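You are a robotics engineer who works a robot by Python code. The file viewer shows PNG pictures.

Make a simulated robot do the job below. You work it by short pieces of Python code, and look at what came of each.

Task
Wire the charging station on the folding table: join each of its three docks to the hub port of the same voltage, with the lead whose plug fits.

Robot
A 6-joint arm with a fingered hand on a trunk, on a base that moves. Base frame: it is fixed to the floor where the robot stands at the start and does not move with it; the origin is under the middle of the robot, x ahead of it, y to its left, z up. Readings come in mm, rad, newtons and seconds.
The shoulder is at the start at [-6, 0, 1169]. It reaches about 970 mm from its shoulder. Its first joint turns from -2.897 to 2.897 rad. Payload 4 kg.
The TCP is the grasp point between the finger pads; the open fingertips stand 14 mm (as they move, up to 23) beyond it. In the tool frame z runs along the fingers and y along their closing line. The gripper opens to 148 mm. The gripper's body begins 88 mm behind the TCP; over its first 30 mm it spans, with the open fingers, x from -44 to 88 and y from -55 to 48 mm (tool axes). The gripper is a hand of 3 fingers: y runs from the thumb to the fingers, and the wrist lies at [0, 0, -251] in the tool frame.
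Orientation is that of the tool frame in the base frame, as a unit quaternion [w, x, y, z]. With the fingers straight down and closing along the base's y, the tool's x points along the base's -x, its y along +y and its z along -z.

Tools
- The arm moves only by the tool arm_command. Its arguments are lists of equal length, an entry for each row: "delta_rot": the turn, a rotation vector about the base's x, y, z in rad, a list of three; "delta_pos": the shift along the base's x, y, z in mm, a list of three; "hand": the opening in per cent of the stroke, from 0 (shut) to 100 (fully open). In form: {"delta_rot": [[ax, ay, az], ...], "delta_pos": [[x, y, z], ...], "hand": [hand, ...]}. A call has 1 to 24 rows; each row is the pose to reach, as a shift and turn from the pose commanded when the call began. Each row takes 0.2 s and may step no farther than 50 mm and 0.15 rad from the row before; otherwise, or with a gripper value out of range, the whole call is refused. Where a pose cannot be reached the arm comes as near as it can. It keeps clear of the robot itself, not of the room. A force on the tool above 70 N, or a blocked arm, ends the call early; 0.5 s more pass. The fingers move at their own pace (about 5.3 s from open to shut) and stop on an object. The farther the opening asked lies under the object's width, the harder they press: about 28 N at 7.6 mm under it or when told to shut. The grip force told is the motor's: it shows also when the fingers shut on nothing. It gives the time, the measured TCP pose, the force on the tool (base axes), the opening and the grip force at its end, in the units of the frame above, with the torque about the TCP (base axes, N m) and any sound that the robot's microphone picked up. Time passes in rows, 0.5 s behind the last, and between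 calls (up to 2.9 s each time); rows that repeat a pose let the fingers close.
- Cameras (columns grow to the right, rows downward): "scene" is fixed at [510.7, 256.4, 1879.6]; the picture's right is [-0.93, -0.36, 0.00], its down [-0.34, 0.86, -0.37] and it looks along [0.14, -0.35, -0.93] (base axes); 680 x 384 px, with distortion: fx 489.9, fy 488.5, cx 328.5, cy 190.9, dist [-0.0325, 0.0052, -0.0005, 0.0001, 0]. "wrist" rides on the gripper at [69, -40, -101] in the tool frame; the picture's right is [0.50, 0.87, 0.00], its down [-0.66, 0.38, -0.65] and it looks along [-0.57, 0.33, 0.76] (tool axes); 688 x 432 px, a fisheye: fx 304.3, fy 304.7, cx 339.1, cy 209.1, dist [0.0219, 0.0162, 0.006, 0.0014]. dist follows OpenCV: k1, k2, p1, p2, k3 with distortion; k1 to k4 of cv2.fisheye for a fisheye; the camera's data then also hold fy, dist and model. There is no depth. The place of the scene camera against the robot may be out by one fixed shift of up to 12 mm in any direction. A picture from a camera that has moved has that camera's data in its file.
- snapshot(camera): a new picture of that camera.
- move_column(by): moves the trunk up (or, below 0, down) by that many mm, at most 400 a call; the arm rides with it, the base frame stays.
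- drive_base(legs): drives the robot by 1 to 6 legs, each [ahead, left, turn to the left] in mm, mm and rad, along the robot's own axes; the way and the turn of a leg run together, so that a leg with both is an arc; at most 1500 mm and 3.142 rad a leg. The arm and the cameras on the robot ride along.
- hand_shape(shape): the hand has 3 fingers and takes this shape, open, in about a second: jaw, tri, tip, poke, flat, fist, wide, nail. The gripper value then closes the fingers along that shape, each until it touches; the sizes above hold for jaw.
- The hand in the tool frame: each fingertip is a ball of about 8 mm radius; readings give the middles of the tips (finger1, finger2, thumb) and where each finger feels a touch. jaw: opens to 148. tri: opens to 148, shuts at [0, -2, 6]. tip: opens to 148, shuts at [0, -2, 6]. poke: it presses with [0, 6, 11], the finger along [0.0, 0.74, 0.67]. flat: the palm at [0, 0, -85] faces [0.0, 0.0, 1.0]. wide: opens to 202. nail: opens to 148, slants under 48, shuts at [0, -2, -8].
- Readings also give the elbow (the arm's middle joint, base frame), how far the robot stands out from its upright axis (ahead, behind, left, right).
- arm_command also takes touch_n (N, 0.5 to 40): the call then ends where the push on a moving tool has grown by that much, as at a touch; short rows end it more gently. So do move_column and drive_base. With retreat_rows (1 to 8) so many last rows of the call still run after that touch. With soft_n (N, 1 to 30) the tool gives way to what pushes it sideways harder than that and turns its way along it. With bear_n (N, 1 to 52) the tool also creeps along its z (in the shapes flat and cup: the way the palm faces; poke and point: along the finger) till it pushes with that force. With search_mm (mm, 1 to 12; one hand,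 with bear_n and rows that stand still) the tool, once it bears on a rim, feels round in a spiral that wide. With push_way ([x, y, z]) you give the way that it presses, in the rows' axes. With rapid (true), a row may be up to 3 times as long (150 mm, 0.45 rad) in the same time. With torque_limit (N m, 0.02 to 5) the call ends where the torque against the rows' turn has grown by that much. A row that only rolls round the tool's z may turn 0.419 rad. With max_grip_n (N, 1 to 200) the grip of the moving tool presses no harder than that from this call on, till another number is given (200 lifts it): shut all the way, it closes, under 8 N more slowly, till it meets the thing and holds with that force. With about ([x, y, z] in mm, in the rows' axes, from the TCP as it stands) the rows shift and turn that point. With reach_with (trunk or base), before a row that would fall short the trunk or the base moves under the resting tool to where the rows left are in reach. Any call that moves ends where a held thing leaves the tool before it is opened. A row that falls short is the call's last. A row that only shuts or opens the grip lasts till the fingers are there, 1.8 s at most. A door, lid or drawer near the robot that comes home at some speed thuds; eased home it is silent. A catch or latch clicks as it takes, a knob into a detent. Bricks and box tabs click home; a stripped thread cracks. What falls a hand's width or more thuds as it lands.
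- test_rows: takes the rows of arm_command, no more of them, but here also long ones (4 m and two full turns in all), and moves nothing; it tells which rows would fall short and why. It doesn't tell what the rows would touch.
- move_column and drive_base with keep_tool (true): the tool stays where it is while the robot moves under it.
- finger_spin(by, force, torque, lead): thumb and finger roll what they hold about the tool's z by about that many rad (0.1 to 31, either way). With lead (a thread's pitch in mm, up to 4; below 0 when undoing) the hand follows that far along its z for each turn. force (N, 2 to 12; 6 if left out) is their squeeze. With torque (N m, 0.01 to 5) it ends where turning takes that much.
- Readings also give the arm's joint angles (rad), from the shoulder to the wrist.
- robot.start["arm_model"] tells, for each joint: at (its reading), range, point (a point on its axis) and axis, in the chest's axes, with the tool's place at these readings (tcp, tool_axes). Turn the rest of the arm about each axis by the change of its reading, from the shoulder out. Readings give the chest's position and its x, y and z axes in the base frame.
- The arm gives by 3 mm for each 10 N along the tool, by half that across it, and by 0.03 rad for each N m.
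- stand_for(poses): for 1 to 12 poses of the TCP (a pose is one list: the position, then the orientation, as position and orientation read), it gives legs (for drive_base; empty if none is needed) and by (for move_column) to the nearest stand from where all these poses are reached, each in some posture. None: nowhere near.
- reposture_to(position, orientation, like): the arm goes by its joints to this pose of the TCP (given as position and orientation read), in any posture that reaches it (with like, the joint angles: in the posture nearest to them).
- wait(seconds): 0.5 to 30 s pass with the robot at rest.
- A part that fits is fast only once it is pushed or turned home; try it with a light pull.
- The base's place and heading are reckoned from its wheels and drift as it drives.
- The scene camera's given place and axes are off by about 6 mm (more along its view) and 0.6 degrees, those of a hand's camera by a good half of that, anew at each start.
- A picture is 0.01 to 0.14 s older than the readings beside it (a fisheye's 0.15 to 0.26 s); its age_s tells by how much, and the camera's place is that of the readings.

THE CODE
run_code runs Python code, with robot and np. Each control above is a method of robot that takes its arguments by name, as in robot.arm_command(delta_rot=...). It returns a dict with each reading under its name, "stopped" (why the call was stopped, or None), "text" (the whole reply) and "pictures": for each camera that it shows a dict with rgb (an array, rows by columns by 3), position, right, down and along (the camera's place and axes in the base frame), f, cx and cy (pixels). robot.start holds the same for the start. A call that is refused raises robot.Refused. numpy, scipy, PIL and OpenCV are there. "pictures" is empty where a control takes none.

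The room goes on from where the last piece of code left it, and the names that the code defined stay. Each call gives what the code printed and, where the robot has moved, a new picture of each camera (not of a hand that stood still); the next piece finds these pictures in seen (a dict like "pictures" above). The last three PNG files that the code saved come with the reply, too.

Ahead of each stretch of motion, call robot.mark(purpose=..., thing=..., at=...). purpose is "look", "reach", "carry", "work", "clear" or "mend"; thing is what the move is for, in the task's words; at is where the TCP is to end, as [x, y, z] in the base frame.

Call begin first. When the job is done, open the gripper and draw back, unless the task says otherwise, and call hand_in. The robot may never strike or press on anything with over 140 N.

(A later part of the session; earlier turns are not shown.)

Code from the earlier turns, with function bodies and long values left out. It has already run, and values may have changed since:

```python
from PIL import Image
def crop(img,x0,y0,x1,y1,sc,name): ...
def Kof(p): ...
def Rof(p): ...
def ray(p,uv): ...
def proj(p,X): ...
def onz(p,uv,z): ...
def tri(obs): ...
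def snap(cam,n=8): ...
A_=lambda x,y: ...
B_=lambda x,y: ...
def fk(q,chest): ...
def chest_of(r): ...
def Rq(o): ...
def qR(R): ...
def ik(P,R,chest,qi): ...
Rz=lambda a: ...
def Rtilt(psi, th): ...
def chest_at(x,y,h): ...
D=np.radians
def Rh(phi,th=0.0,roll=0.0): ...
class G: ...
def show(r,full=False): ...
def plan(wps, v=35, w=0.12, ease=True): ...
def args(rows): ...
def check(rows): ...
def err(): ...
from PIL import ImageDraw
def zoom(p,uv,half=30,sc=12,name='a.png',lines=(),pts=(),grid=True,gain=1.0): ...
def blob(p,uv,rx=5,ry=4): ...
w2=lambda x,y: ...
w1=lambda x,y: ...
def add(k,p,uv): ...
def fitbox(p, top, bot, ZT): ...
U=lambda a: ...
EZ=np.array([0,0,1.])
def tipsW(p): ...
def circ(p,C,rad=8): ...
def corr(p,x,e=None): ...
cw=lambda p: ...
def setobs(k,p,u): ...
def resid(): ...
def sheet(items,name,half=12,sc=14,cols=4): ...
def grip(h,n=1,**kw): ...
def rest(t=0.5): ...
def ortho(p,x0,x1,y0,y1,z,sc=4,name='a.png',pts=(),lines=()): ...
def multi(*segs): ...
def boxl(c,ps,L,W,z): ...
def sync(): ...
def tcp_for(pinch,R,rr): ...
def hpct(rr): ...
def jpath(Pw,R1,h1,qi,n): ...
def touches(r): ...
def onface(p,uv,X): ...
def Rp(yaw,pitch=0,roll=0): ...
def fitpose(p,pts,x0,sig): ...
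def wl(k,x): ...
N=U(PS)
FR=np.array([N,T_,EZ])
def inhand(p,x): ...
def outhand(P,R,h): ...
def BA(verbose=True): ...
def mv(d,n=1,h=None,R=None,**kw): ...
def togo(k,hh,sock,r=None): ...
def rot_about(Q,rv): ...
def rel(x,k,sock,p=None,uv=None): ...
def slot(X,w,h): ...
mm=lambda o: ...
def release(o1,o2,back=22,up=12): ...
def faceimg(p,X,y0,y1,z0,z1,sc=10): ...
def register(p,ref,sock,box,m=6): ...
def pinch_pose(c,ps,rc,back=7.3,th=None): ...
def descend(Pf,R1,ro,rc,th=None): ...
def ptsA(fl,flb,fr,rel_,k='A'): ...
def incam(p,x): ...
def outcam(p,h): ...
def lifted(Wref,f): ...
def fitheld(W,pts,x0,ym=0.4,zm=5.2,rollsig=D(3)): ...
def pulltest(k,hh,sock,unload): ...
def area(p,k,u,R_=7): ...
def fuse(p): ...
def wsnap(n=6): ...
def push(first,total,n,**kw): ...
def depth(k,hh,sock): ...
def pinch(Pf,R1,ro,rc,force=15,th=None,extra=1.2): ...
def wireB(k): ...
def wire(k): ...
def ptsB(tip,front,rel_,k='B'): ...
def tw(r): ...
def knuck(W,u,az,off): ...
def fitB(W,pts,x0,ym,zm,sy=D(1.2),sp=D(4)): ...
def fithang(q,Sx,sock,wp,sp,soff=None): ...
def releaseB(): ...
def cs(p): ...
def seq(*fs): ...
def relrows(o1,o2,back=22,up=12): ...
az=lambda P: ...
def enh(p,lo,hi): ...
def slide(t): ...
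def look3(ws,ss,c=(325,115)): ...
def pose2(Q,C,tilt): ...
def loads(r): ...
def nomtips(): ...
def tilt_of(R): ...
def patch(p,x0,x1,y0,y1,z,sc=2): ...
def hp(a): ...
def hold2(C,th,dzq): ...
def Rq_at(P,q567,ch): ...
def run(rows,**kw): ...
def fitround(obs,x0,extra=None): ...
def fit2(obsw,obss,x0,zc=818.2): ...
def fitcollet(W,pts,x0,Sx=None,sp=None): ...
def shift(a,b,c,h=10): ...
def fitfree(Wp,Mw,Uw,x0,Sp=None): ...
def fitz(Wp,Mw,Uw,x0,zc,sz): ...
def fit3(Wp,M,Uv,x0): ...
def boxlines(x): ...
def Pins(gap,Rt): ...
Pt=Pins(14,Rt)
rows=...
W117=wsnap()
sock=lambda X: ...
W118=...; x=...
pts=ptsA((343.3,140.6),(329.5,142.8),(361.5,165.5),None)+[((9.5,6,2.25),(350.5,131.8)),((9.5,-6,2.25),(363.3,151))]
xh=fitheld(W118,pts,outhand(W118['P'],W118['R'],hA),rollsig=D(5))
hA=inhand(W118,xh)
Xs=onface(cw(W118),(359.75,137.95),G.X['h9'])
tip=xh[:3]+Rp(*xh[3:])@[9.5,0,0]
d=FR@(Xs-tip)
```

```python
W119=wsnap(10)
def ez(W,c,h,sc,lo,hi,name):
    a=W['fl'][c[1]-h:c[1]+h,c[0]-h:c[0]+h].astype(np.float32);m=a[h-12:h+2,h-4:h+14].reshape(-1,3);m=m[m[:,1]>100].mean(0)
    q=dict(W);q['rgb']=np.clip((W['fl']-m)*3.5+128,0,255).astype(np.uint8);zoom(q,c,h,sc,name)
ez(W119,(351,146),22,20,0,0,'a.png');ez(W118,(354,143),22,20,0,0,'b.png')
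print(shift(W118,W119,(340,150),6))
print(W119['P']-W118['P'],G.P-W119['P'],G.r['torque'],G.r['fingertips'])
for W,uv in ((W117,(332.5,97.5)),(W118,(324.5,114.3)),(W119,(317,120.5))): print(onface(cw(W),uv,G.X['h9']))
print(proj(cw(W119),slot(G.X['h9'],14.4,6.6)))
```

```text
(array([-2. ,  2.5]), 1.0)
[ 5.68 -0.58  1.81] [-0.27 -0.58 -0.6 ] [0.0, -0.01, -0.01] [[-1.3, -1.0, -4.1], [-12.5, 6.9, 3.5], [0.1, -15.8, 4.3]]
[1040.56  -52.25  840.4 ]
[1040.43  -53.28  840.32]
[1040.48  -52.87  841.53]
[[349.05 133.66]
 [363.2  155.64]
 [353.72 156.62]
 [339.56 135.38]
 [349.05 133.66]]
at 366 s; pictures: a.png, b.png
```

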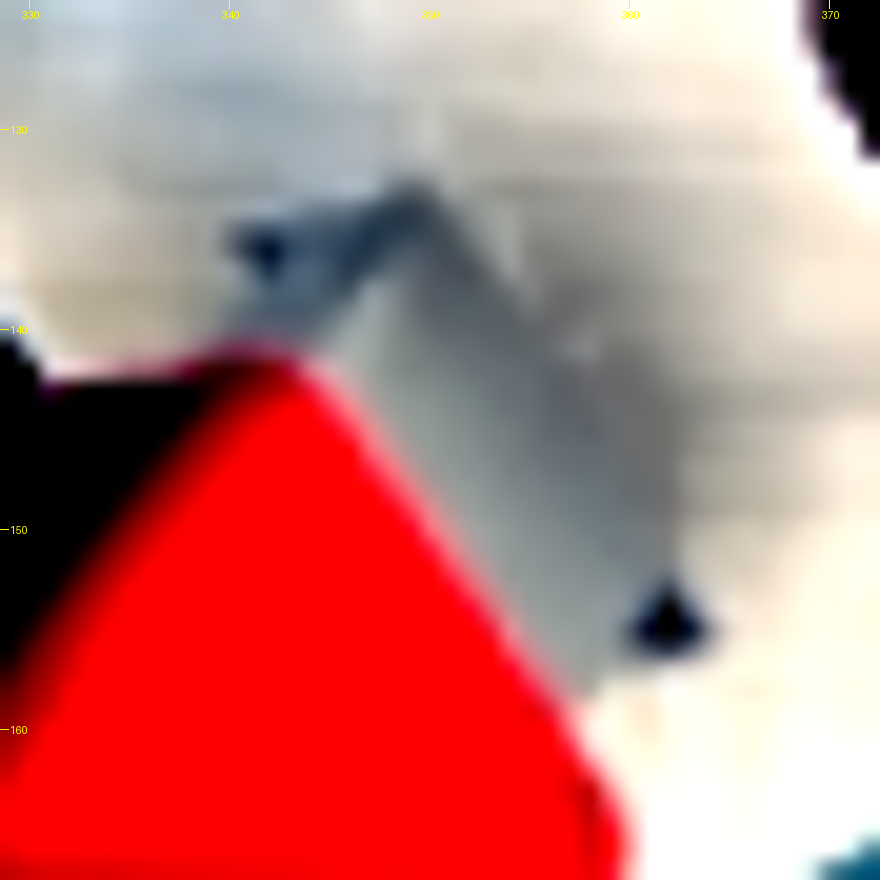

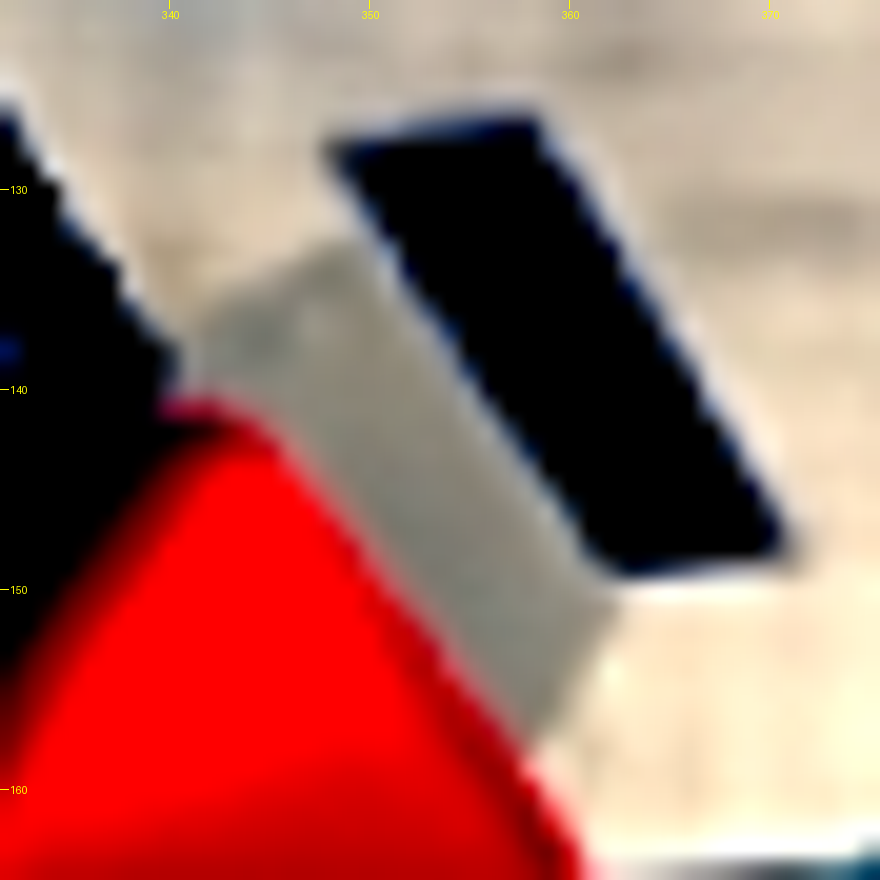

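```python
P=G.P.copy();R=G.R
off=lambda a,b,c:P+np.array([a,b,c])@FR
rows=[(off(-1.2,-0.5,0),R,0),(off(-0.6,-1.1,-0.2),R,0)]+[(off(a,-1.1,-0.2),R,0) for a in np.linspace(0.5,11,10)]
r=run(rows,touch_n=8);print([l for l in r['text'].split('\n') if 'heard' in l])
dd=depth('A',hA,'h9');print(dd)
W120=wsnap();zoom(cw(W120),(348,150),(40,40),10,'a.png');ez(W120,(351,146),22,20,0,0,'b.png')
```

```text
STOPPED: stopped in row 11: the force on the tool changed by as much as was asked; the commanded pose now lies on the row's line, as far along as the tool got
[]
to go [-6.38 -0.16 -0.12] ypr [ 0.58  0.92 -1.6 ] F [-3.42 -0.03  0.4 ]
6.384626220991643
at 368 s; pictures: scene, wrist, a.png, b.png
```

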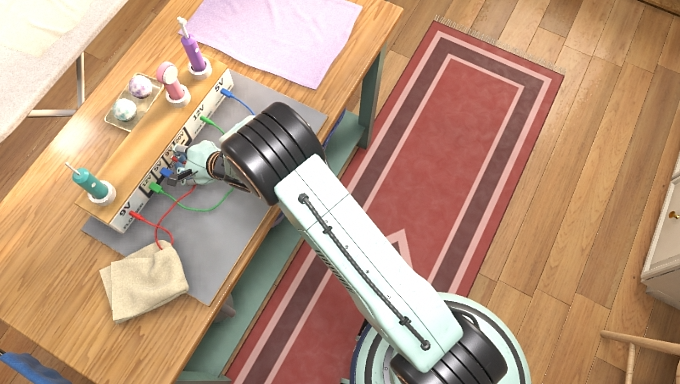

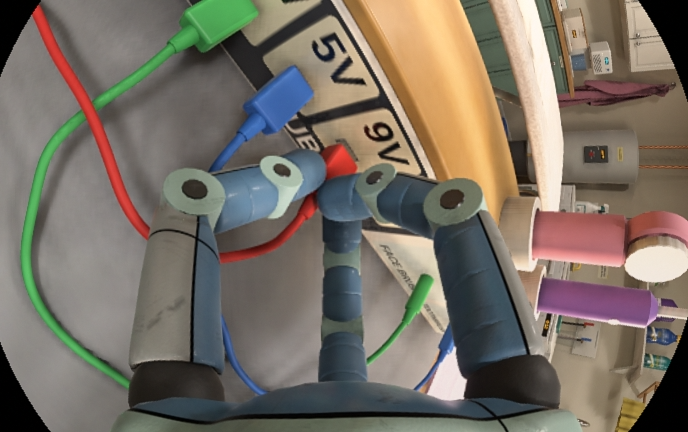

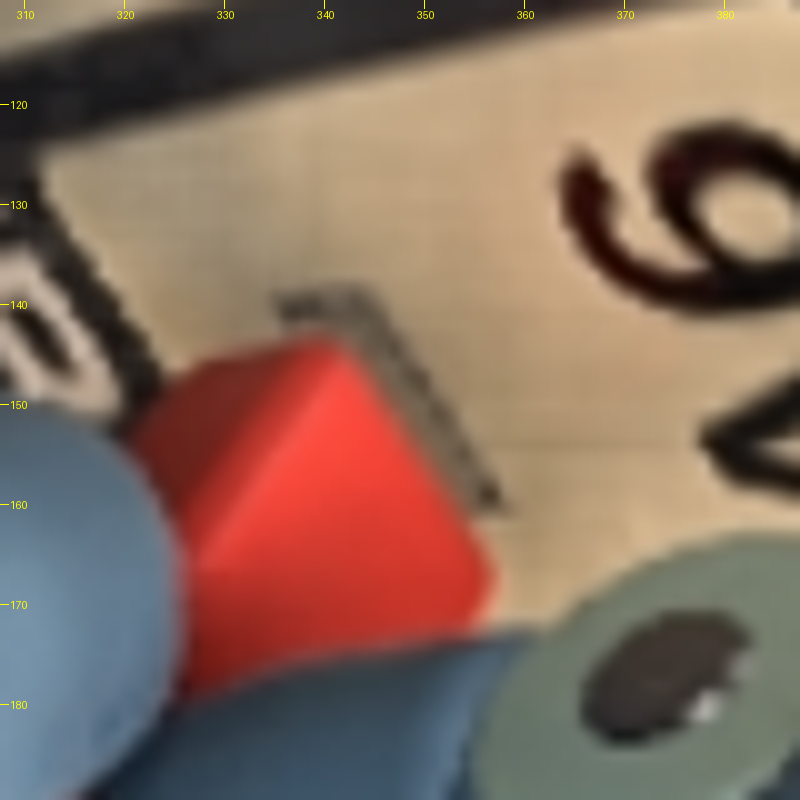

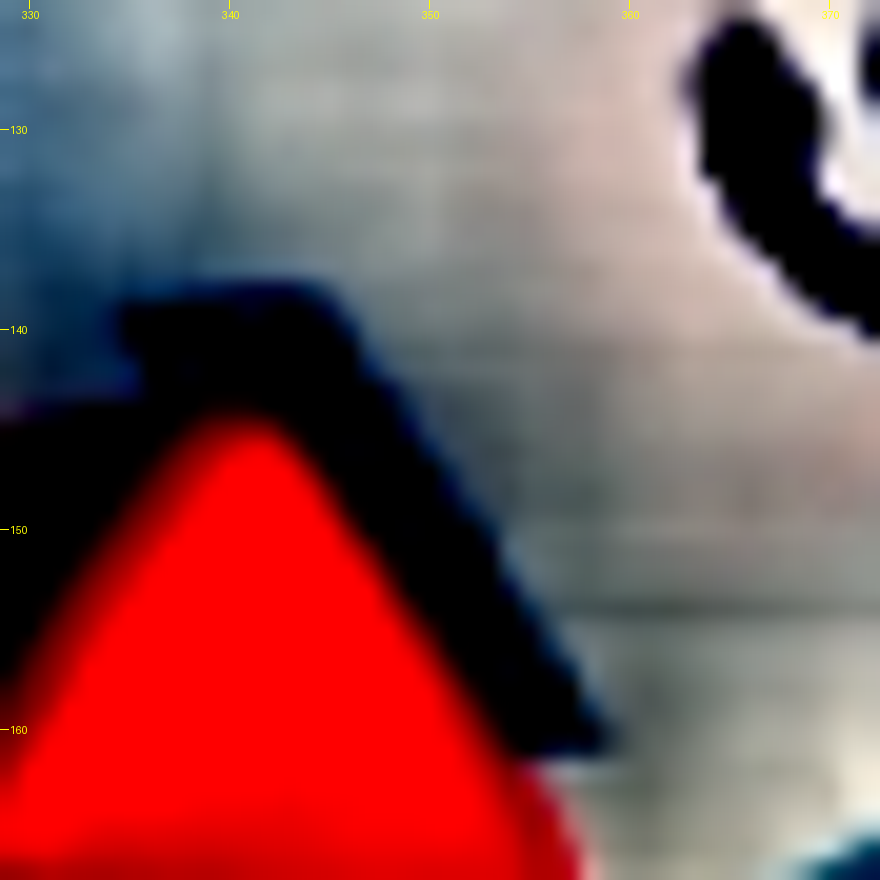

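```python
r=mv([12.3,0,0],11,touch_n=16);print([l for l in r['text'].split('\n') if 'heard' in l])
dd=depth('A',hA,'h9');print(dd,FR@(G.P-np.array(r['position'])))
W121=wsnap();zoom(cw(W121),(330,135),(80,70),6,'a.png')
```

```text
['heard: snap']
to go [-12.93   0.72  -0.37] ypr [ 0.47  1.02 -1.29] F [-14.25  -1.3    0.6 ]
12.926688927047122 [ 5.74  0.88 -0.3 ]
at 371 s; pictures: scene, wrist, a.png
```

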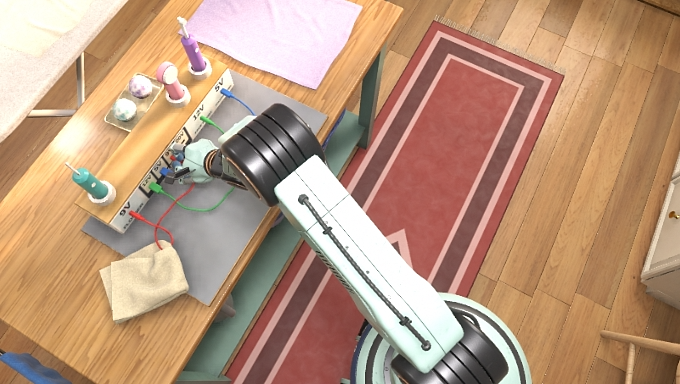

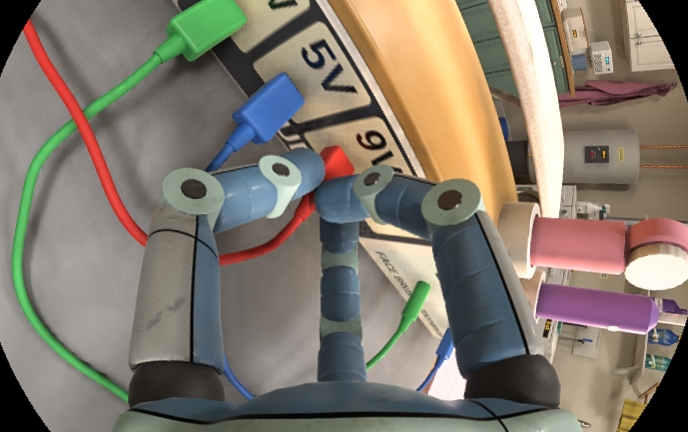

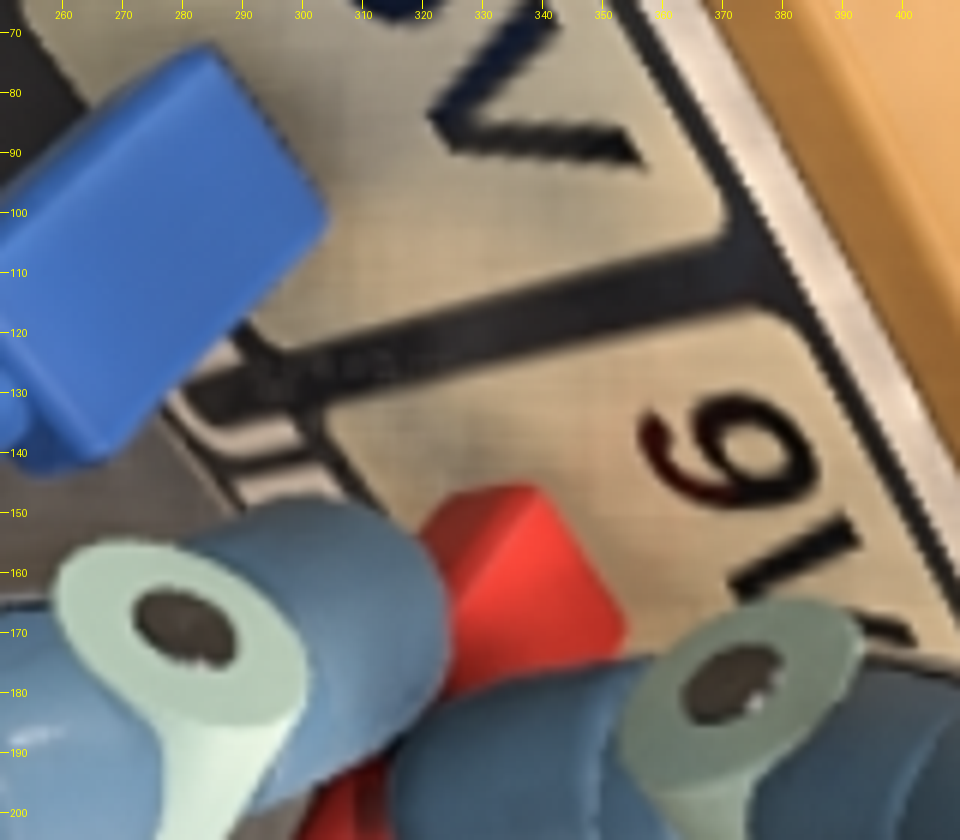

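```python
r=pulltest('A',hA,'h9',7.0)
W122=wsnap(4);zoom(cw(W122),(330,135),(80,70),6,'a.png')
Fx=(FR@np.array(r['wrist_force']))[0];print(Fx,r['stopped'])
if 'heard' not in r['text'] and (r['stopped'] or Fx>1.5):
    robot.mark(purpose="clear",thing="red lead's flat plug",at=[float(v) for v in G.P-N*28+EZ*18])
    r=release(22,25,28,18);show(r)
    W123=wsnap();S123,_=snap('scene')
    Image.fromarray(W123['rgb']).resize((1376,864),Image.BICUBIC).save('b.png')
    zoom(cs(S123),(165,235),(95,100),5,'c.png')
```

```text
to go [-11.2    0.1    0.96] ypr [ 0.41  0.71 -1.43] F [-4.39  0.45  0.2 ]
STOPPED: stopped in row 4: the force on the tool changed by as much as was asked; the commanded pose now lies on the row's line, as far along as the tool got
to go [-11.3    0.62   0.26] ypr [ 0.35  0.55 -1.36] F [ 0.04 -0.3  -0.5 ]
[]
0.03759997006929128 stopped in row 4: the force on the tool changed by as much as was asked; the commanded pose now lies on the row's line, as far along as the tool got
time: 374.9
position: [986.7, -65.0, 883.3]
orientation: [0.135, 0.869, 0.17, 0.444]
wrist_force: [-0.7, 0.0, 0.0]
torque: [-0.01, 0.01, 0.03]
grip_width: 25.6
gripper_force: 0.1
fingertips: [[12.0, 7.6, 2.7], [-15.8, 9.5, 4.8], [0.5, -19.1, 4.0]]
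joint angles: [0.483, 0.918, 0.0, 1.878, -0.513, -0.721, 1.286]
joints allow a turn about the tool's z of: [1.745, -4.189]
chest position: [340.9, 176.5, 1170.5]
at 375 s; pictures: scene, wrist, a.png, b.png, c.png
```

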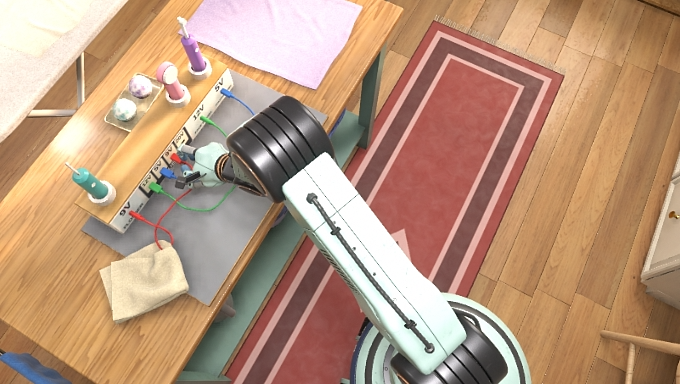

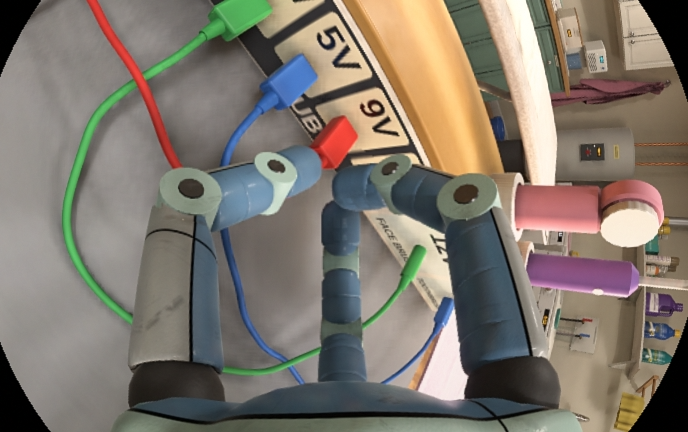

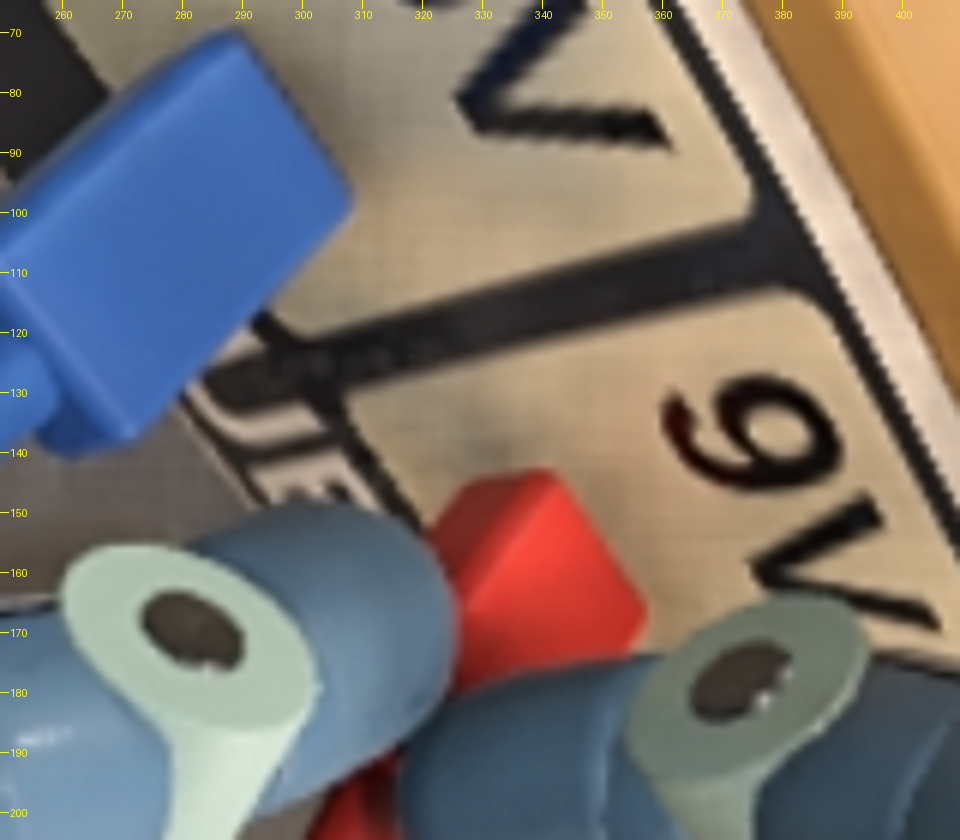

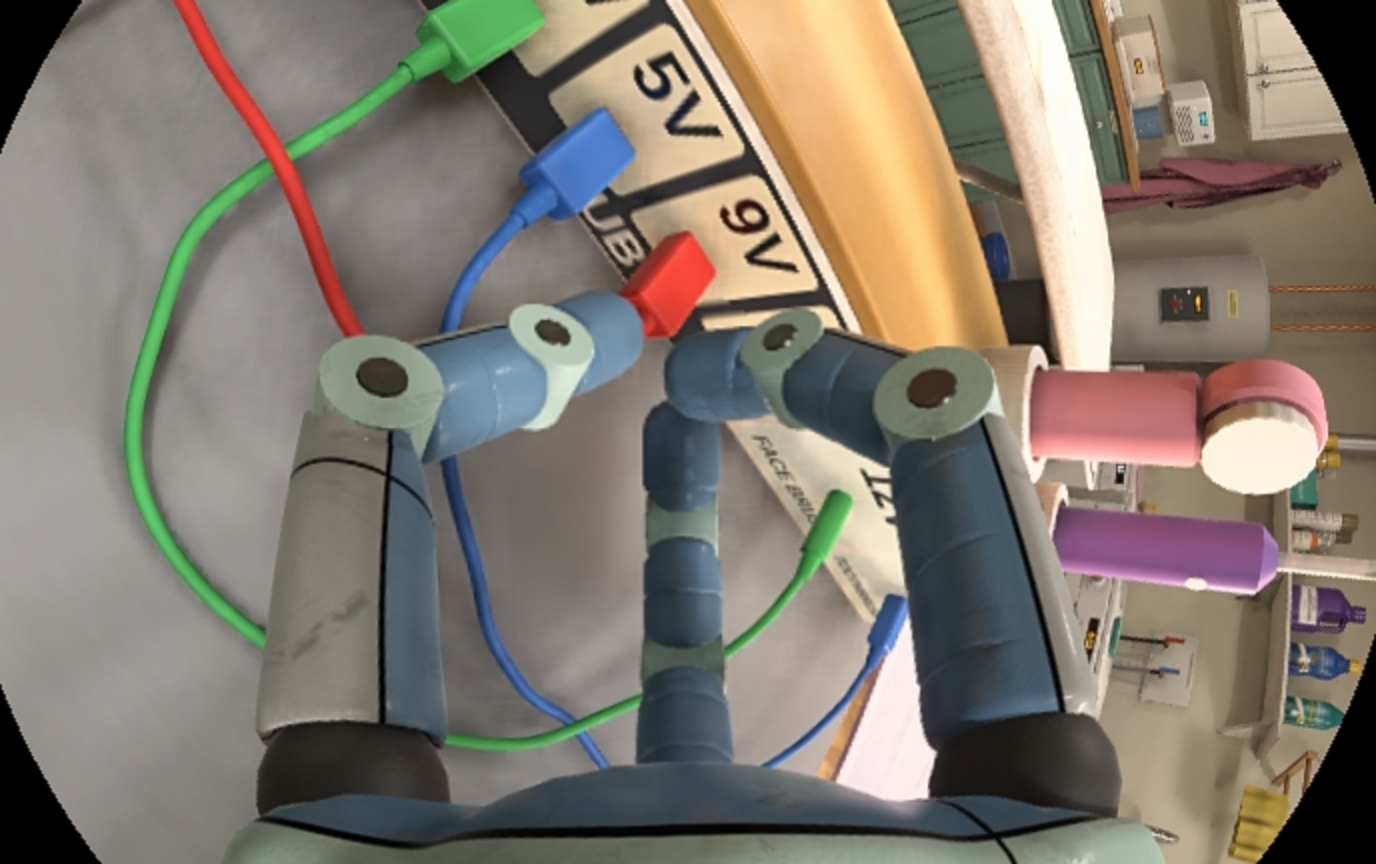

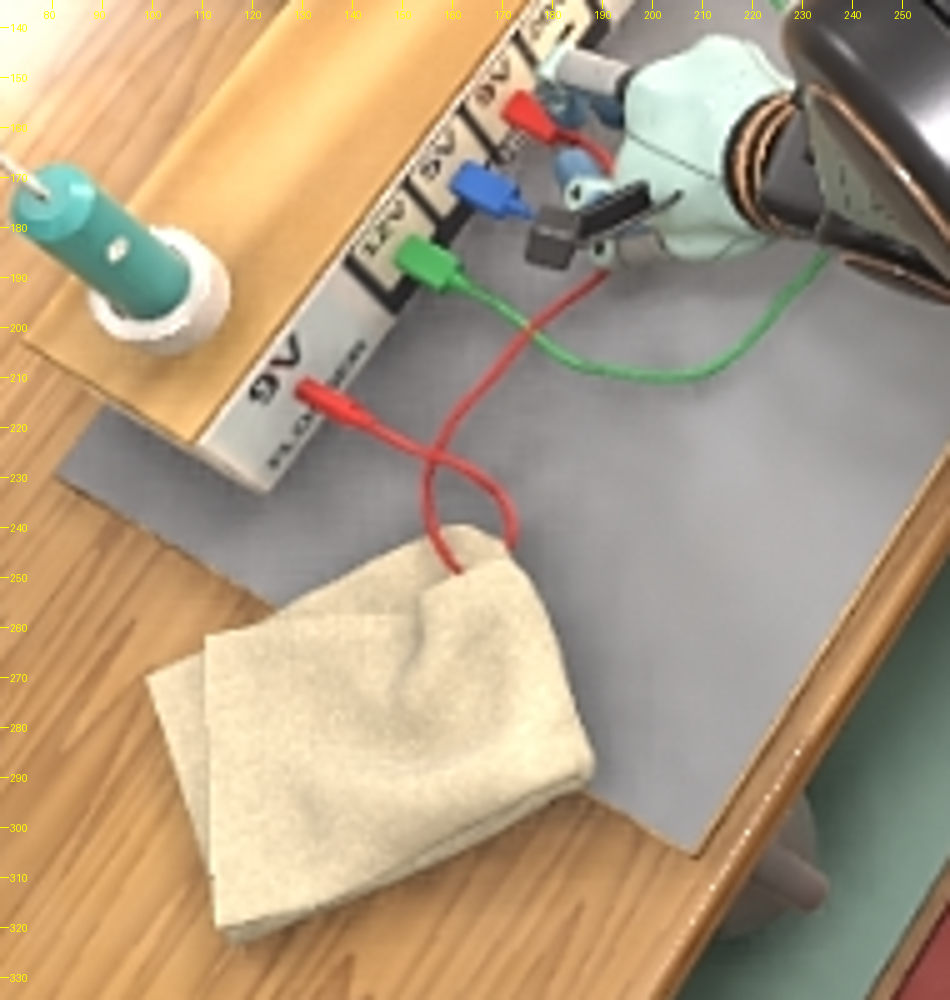

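```python
S123,_=snap('scene',16)
orig=np.array([(1023,225),(852,248),(866,374),(1052,355),(1023,225)])
ortho(cs(S123),820,1100,-100,400,818,sc=2.7,name='a.png',lines=[orig])
c=cs(S123)
hubleg=[((161,249),826),((157,242),832),((155.2,233),830),((157,224),826),((162,215),824),((170,206),826),((176,200.5),832),((183,194),832),((190,189),830)]
X=np.array([onz(c,u,z) for u,z in hubleg]);print(X.round())
X2=np.array([onz(c,u,z) for u,z in [((192,168),842),((187,163),848),((182,160.5),851.6),((172,156),851.6)]]);print(X2.round())
dockleg=[((129,212),851.6),((141,218),851.6),((149,222),848),((156,225.5),842),((164,229),834),((170,234),826),((172.3,239),820),((171.5,245),817)]
X3=np.array([onz(c,u,z) for u,z in dockleg]);print(X3.round())
for uv in [(99,270),(111,262),(113,320),(118,323),(188,289),(173,246),(163,240),(153,255)]: print(uv,onz(c,uv,815).round())
ln=lambda X:np.linalg.norm(np.diff(X,axis=0),axis=1).sum()
print(ln(X),ln(X3[1:]))
for uv in [(90,0),(120,50),(140,78),(160,125),(178,165)]: print(onz(cw(W123),uv,828).round())
for uv in [(30,30),(75,120),(110,200),(145,240),(225,258),(270,245),(300,215)]: print(onz(cw(W121),uv,830).round())
```

```text
[[ 968.  134.  826.]
 [ 981.  124.  832.]
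 [ 996.  107.  830.]
 [1004.   86.  826.]
 [1005.   62.  824.]
 [ 997.   37.  826.]
 [ 988.   21.  832.]
 [ 981.    1.  832.]
 [ 972.  -17.  830.]]
[[ 987.  -63.  842.]
 [1001.  -68.  848.]
 [1013.  -68.  852.]
 [1041.  -70.  852.]]
[[1065.   88.  852.]
 [1033.   91.  852.]
 [1013.   92.  848.]
 [ 997.   93.  842.]
 [ 980.   92.  834.]
 [ 966.   96.  826.]
 [ 958.  104.  820.]
 [ 954.  116.  817.]]
(99, 270) [1079.  227.  815.]
(111, 262) [1063.  201.  815.]
(113, 320) [994. 310. 815.]
(118, 323) [981. 312. 815.]
(188, 289) [874. 191. 815.]
(173, 246) [951. 117. 815.]
(163, 240) [978. 113. 815.]
(153, 255) [983. 152. 815.]
174.74112425677805 99.07075470589268
[997.  71. 828.]
[990.  42. 828.]
[986.  26. 828.]
[976.   4. 828.]
[967. -15. 828.]
[994.  65. 830.]
[980.  27. 830.]
[965.  -2. 830.]
[960. -23. 830.]
[972. -58. 830.]
[989. -75. 830.]
[1011.  -82.  830.]
at 375 s; pictures: a.png
```

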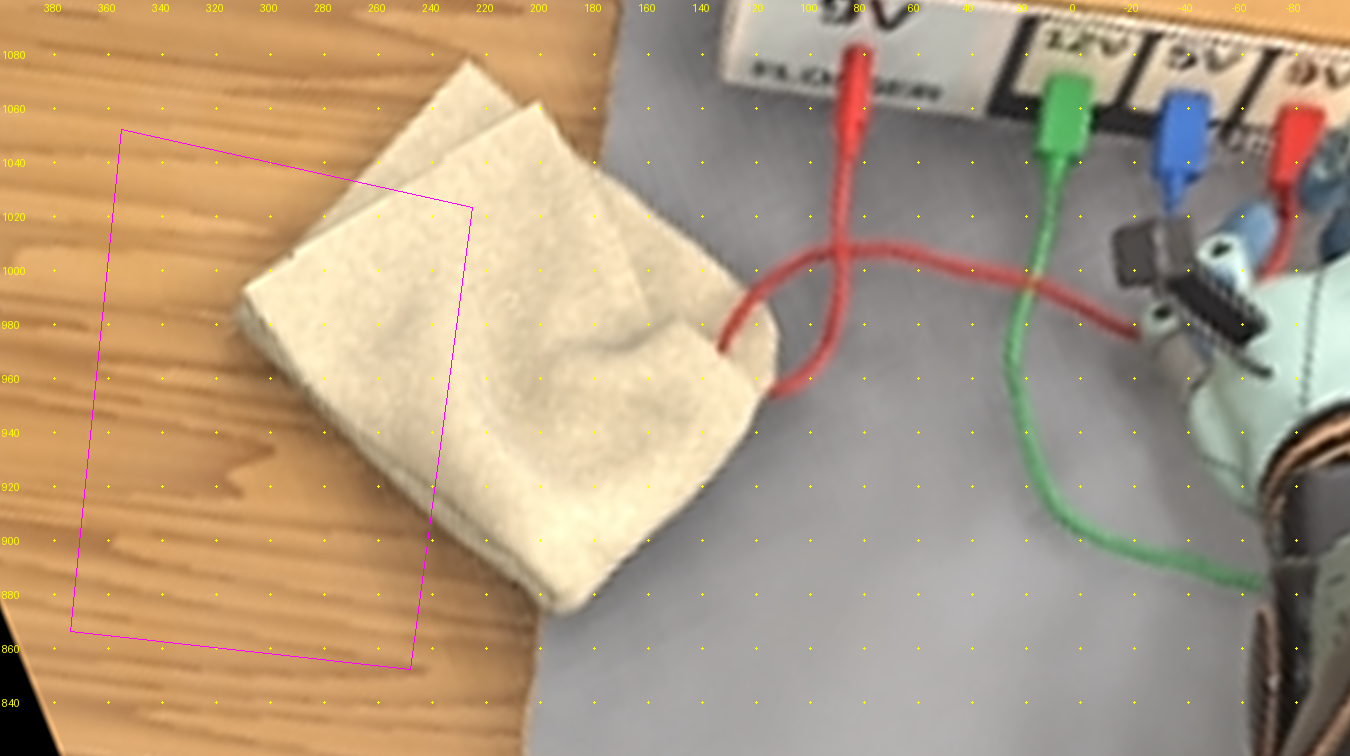

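```python
def sheet(keys,name,cols=3,sc=0.72):
    w,h=int(688*sc),int(432*sc);m=Image.new('RGB',(w*cols,h*((len(keys)+cols-1)//cols)))
    for i,k in enumerate(keys):
        im=Image.fromarray(globals()[k]['rgb']).resize((w,h),Image.LANCZOS);ImageDraw.Draw(im).text((4,4),k,fill=(255,255,0));m.paste(im,(w*(i%cols),h*(i//cols)))
    m.save(name)
sheet(['W%d'%i for i in range(62,74)],'a.png');sheet(['W%d'%i for i in range(74,86)],'b.png');sheet(['W%d'%i for i in range(86,98)],'c.png')
```

```text
at 375 s; pictures: a.png, b.png, c.png
```

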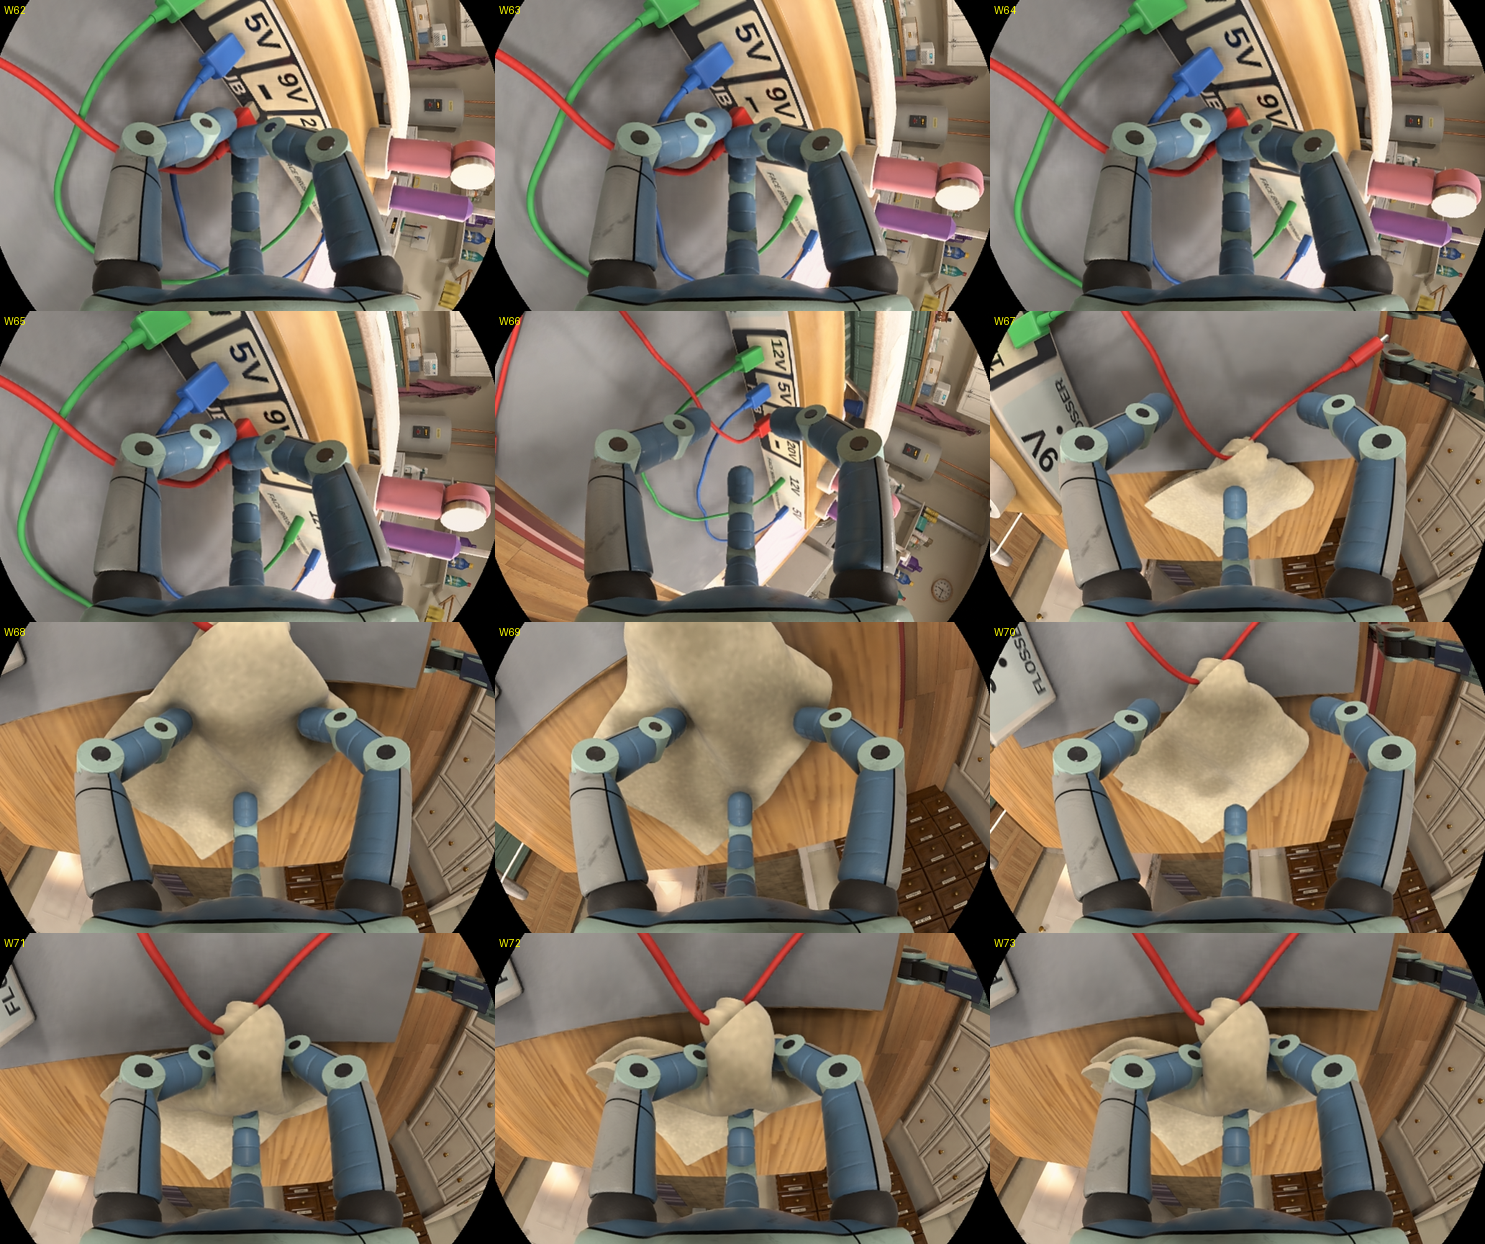

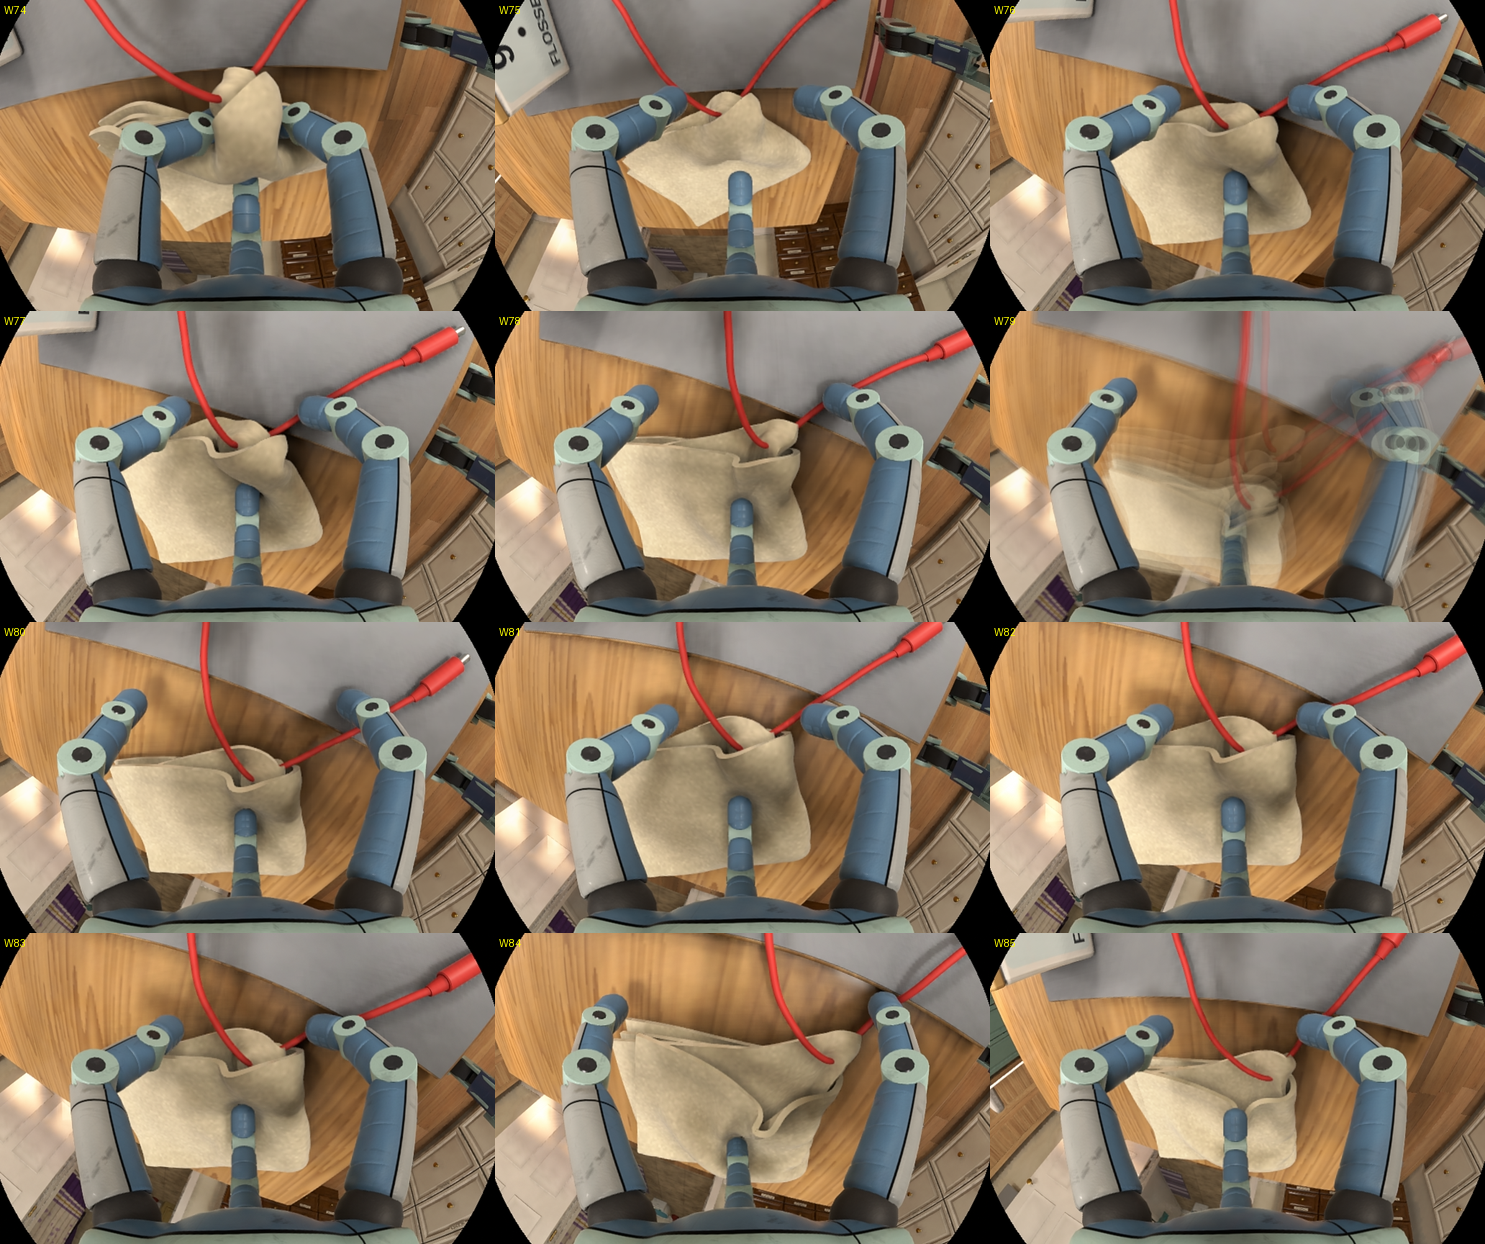

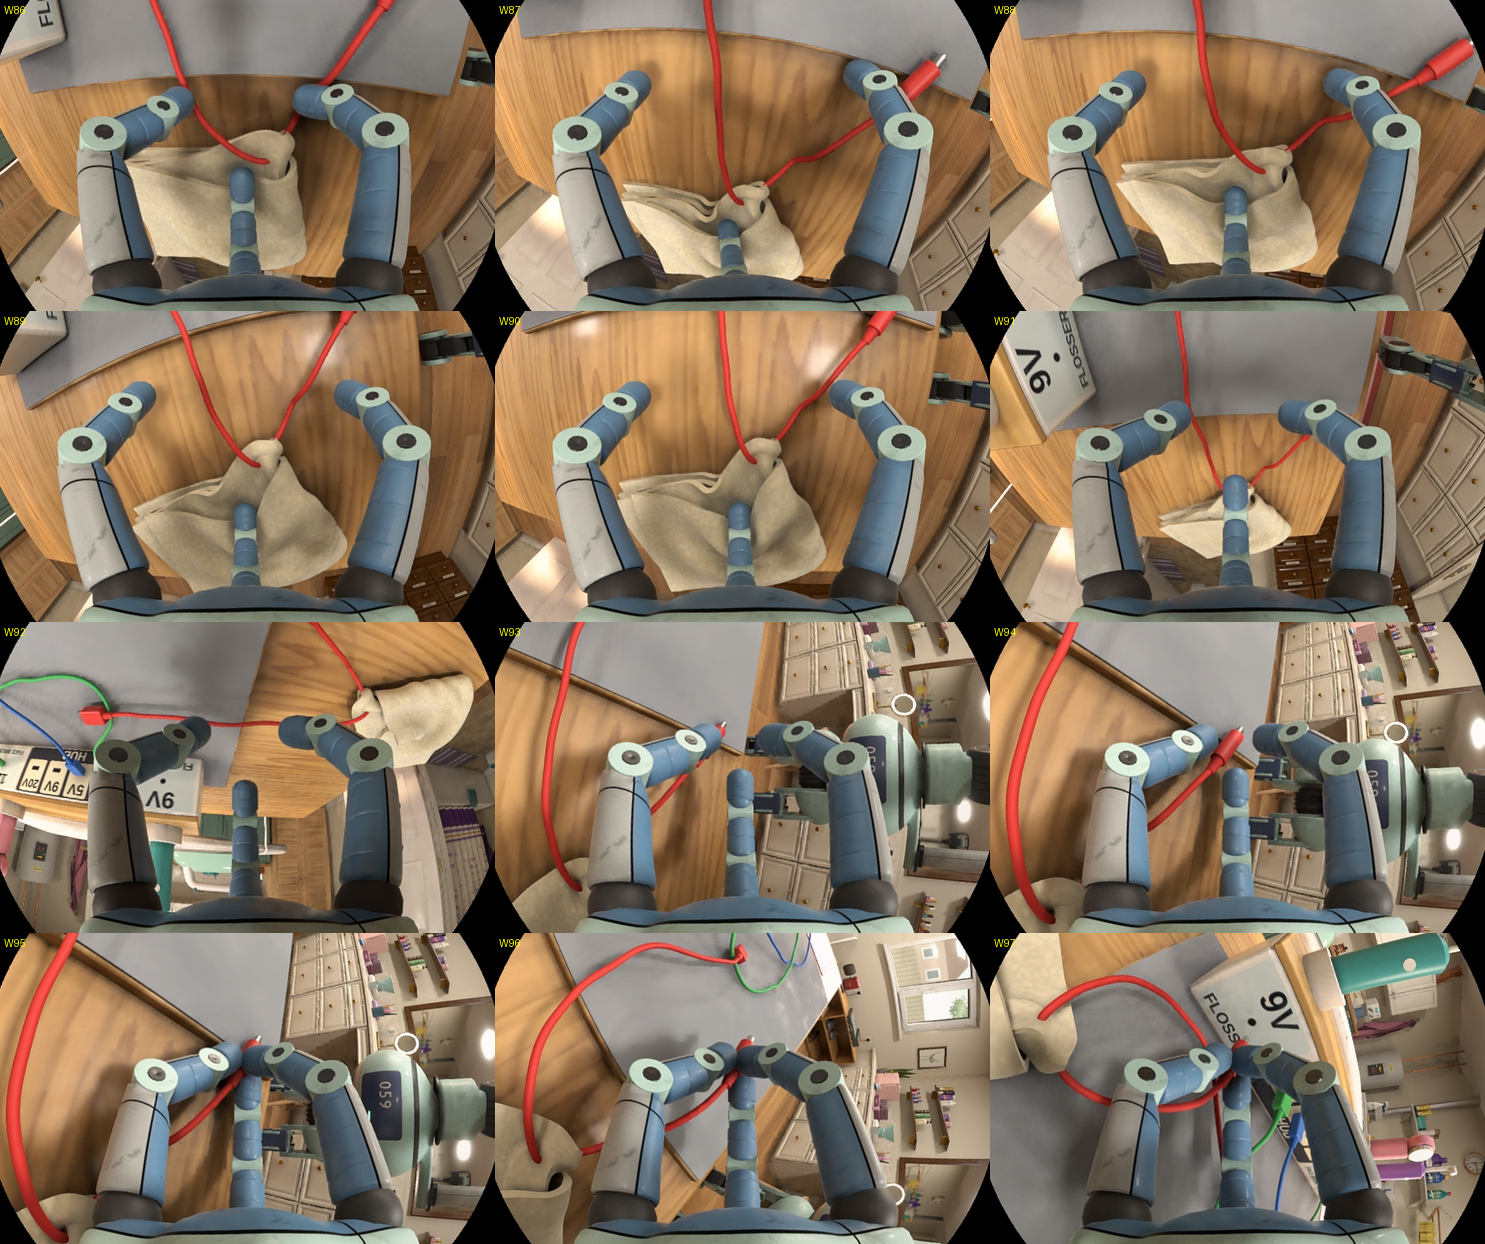

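```python
Rc=Rh(D(-40),D(46));rr=38
Pc=tcp_for([978,247,822.5],Rc,rr);print(Pc)
rows=plan([(G.P+np.array([-18,14,24]),G.R,G.h+3),(np.array([962,90,912.]),Rh(D(-22),D(50)),hpct(31)),(Pc+np.array([-4,-40,55]),Rh(D(-37),D(47)),hpct(rr)),(Pc+EZ*18,Rc,hpct(rr))],v=30,w=.1)
print(len(rows),robot.test_rows(**args(rows))['text'])
q=G.r['joint angles'];ch=chest_of(G.r)
for x in rows+[(Pc,Rc,0),(Pc+np.array([-25,70,0]),Rc,0)]:
    q,e=ik(x[0],x[1],ch,q);print(np.round(q,2),np.round(e,2),x[0].round(),(x[0]+x[1]@[69,-40,-101]).round())
```

```text
[984.8  241.29 840.34]
12 every row is in reach
fingertips at the last pose, as now bent (base frame): [[994.0, 234.0, 867.0], [972.0, 231.0, 848.0], [993.0, 256.0, 848.0]]
[ 0.48  0.85  0.    1.96 -0.5  -0.73  1.28] 0.0 [973. -55. 905.] [921.  19. 997.]
[ 0.41  0.81  0.    2.02 -0.35 -0.72  1.21] 0.0 [969. -28. 909.] [ 922.   47. 1002.]
[ 0.32  0.79  0.    2.06 -0.16 -0.71  1.15] 0.0 [967.   0. 909.] [ 926.   78. 1003.]
[ 0.23  0.77  0.    2.09  0.02 -0.69  1.08] 0.0 [966.  29. 910.] [ 930.  109. 1005.]
[ 0.14  0.75  0.    2.1   0.21 -0.67  1.01] 0.0 [964.  58. 911.] [ 935.  139. 1006.]
[ 0.05  0.74  0.    2.1   0.41 -0.66  0.93] 0.0 [962.  86. 912.] [ 939.  170. 1007.]
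[-0.05  0.75  0.    2.07  0.63 -0.64  0.85] 0.0 [966. 114. 908.] [ 950.  198. 1004.]
[-0.13  0.77  0.    2.01  0.86 -0.64  0.75] 0.0 [971. 142. 904.] [ 961.  227. 1001.]
[-0.21  0.8   0.    1.94  1.08 -0.64  0.64] 0.0 [976. 170. 900.] [973. 255. 997.]
[-0.27  0.83  0.    1.86  1.3  -0.66  0.53] 0.0 [980. 199. 896.] [984. 282. 994.]
[-0.32  0.89  0.    1.8   1.4  -0.68  0.49] 0.0 [983. 220. 878.] [990. 303. 976.]
[-0.36  0.95  0.    1.72  1.48 -0.7   0.47] 0.0 [985. 241. 858.] [995. 323. 957.]
[-0.36  0.99  0.    1.7   1.45 -0.7   0.5 ] 0.0 [985. 241. 840.] [995. 323. 939.]
[-0.5   1.    0.    1.68  1.6  -0.76  0.47] 0.0 [960. 311. 840.] [970. 393. 939.]
at 375 s; pictures: scene, wrist
```

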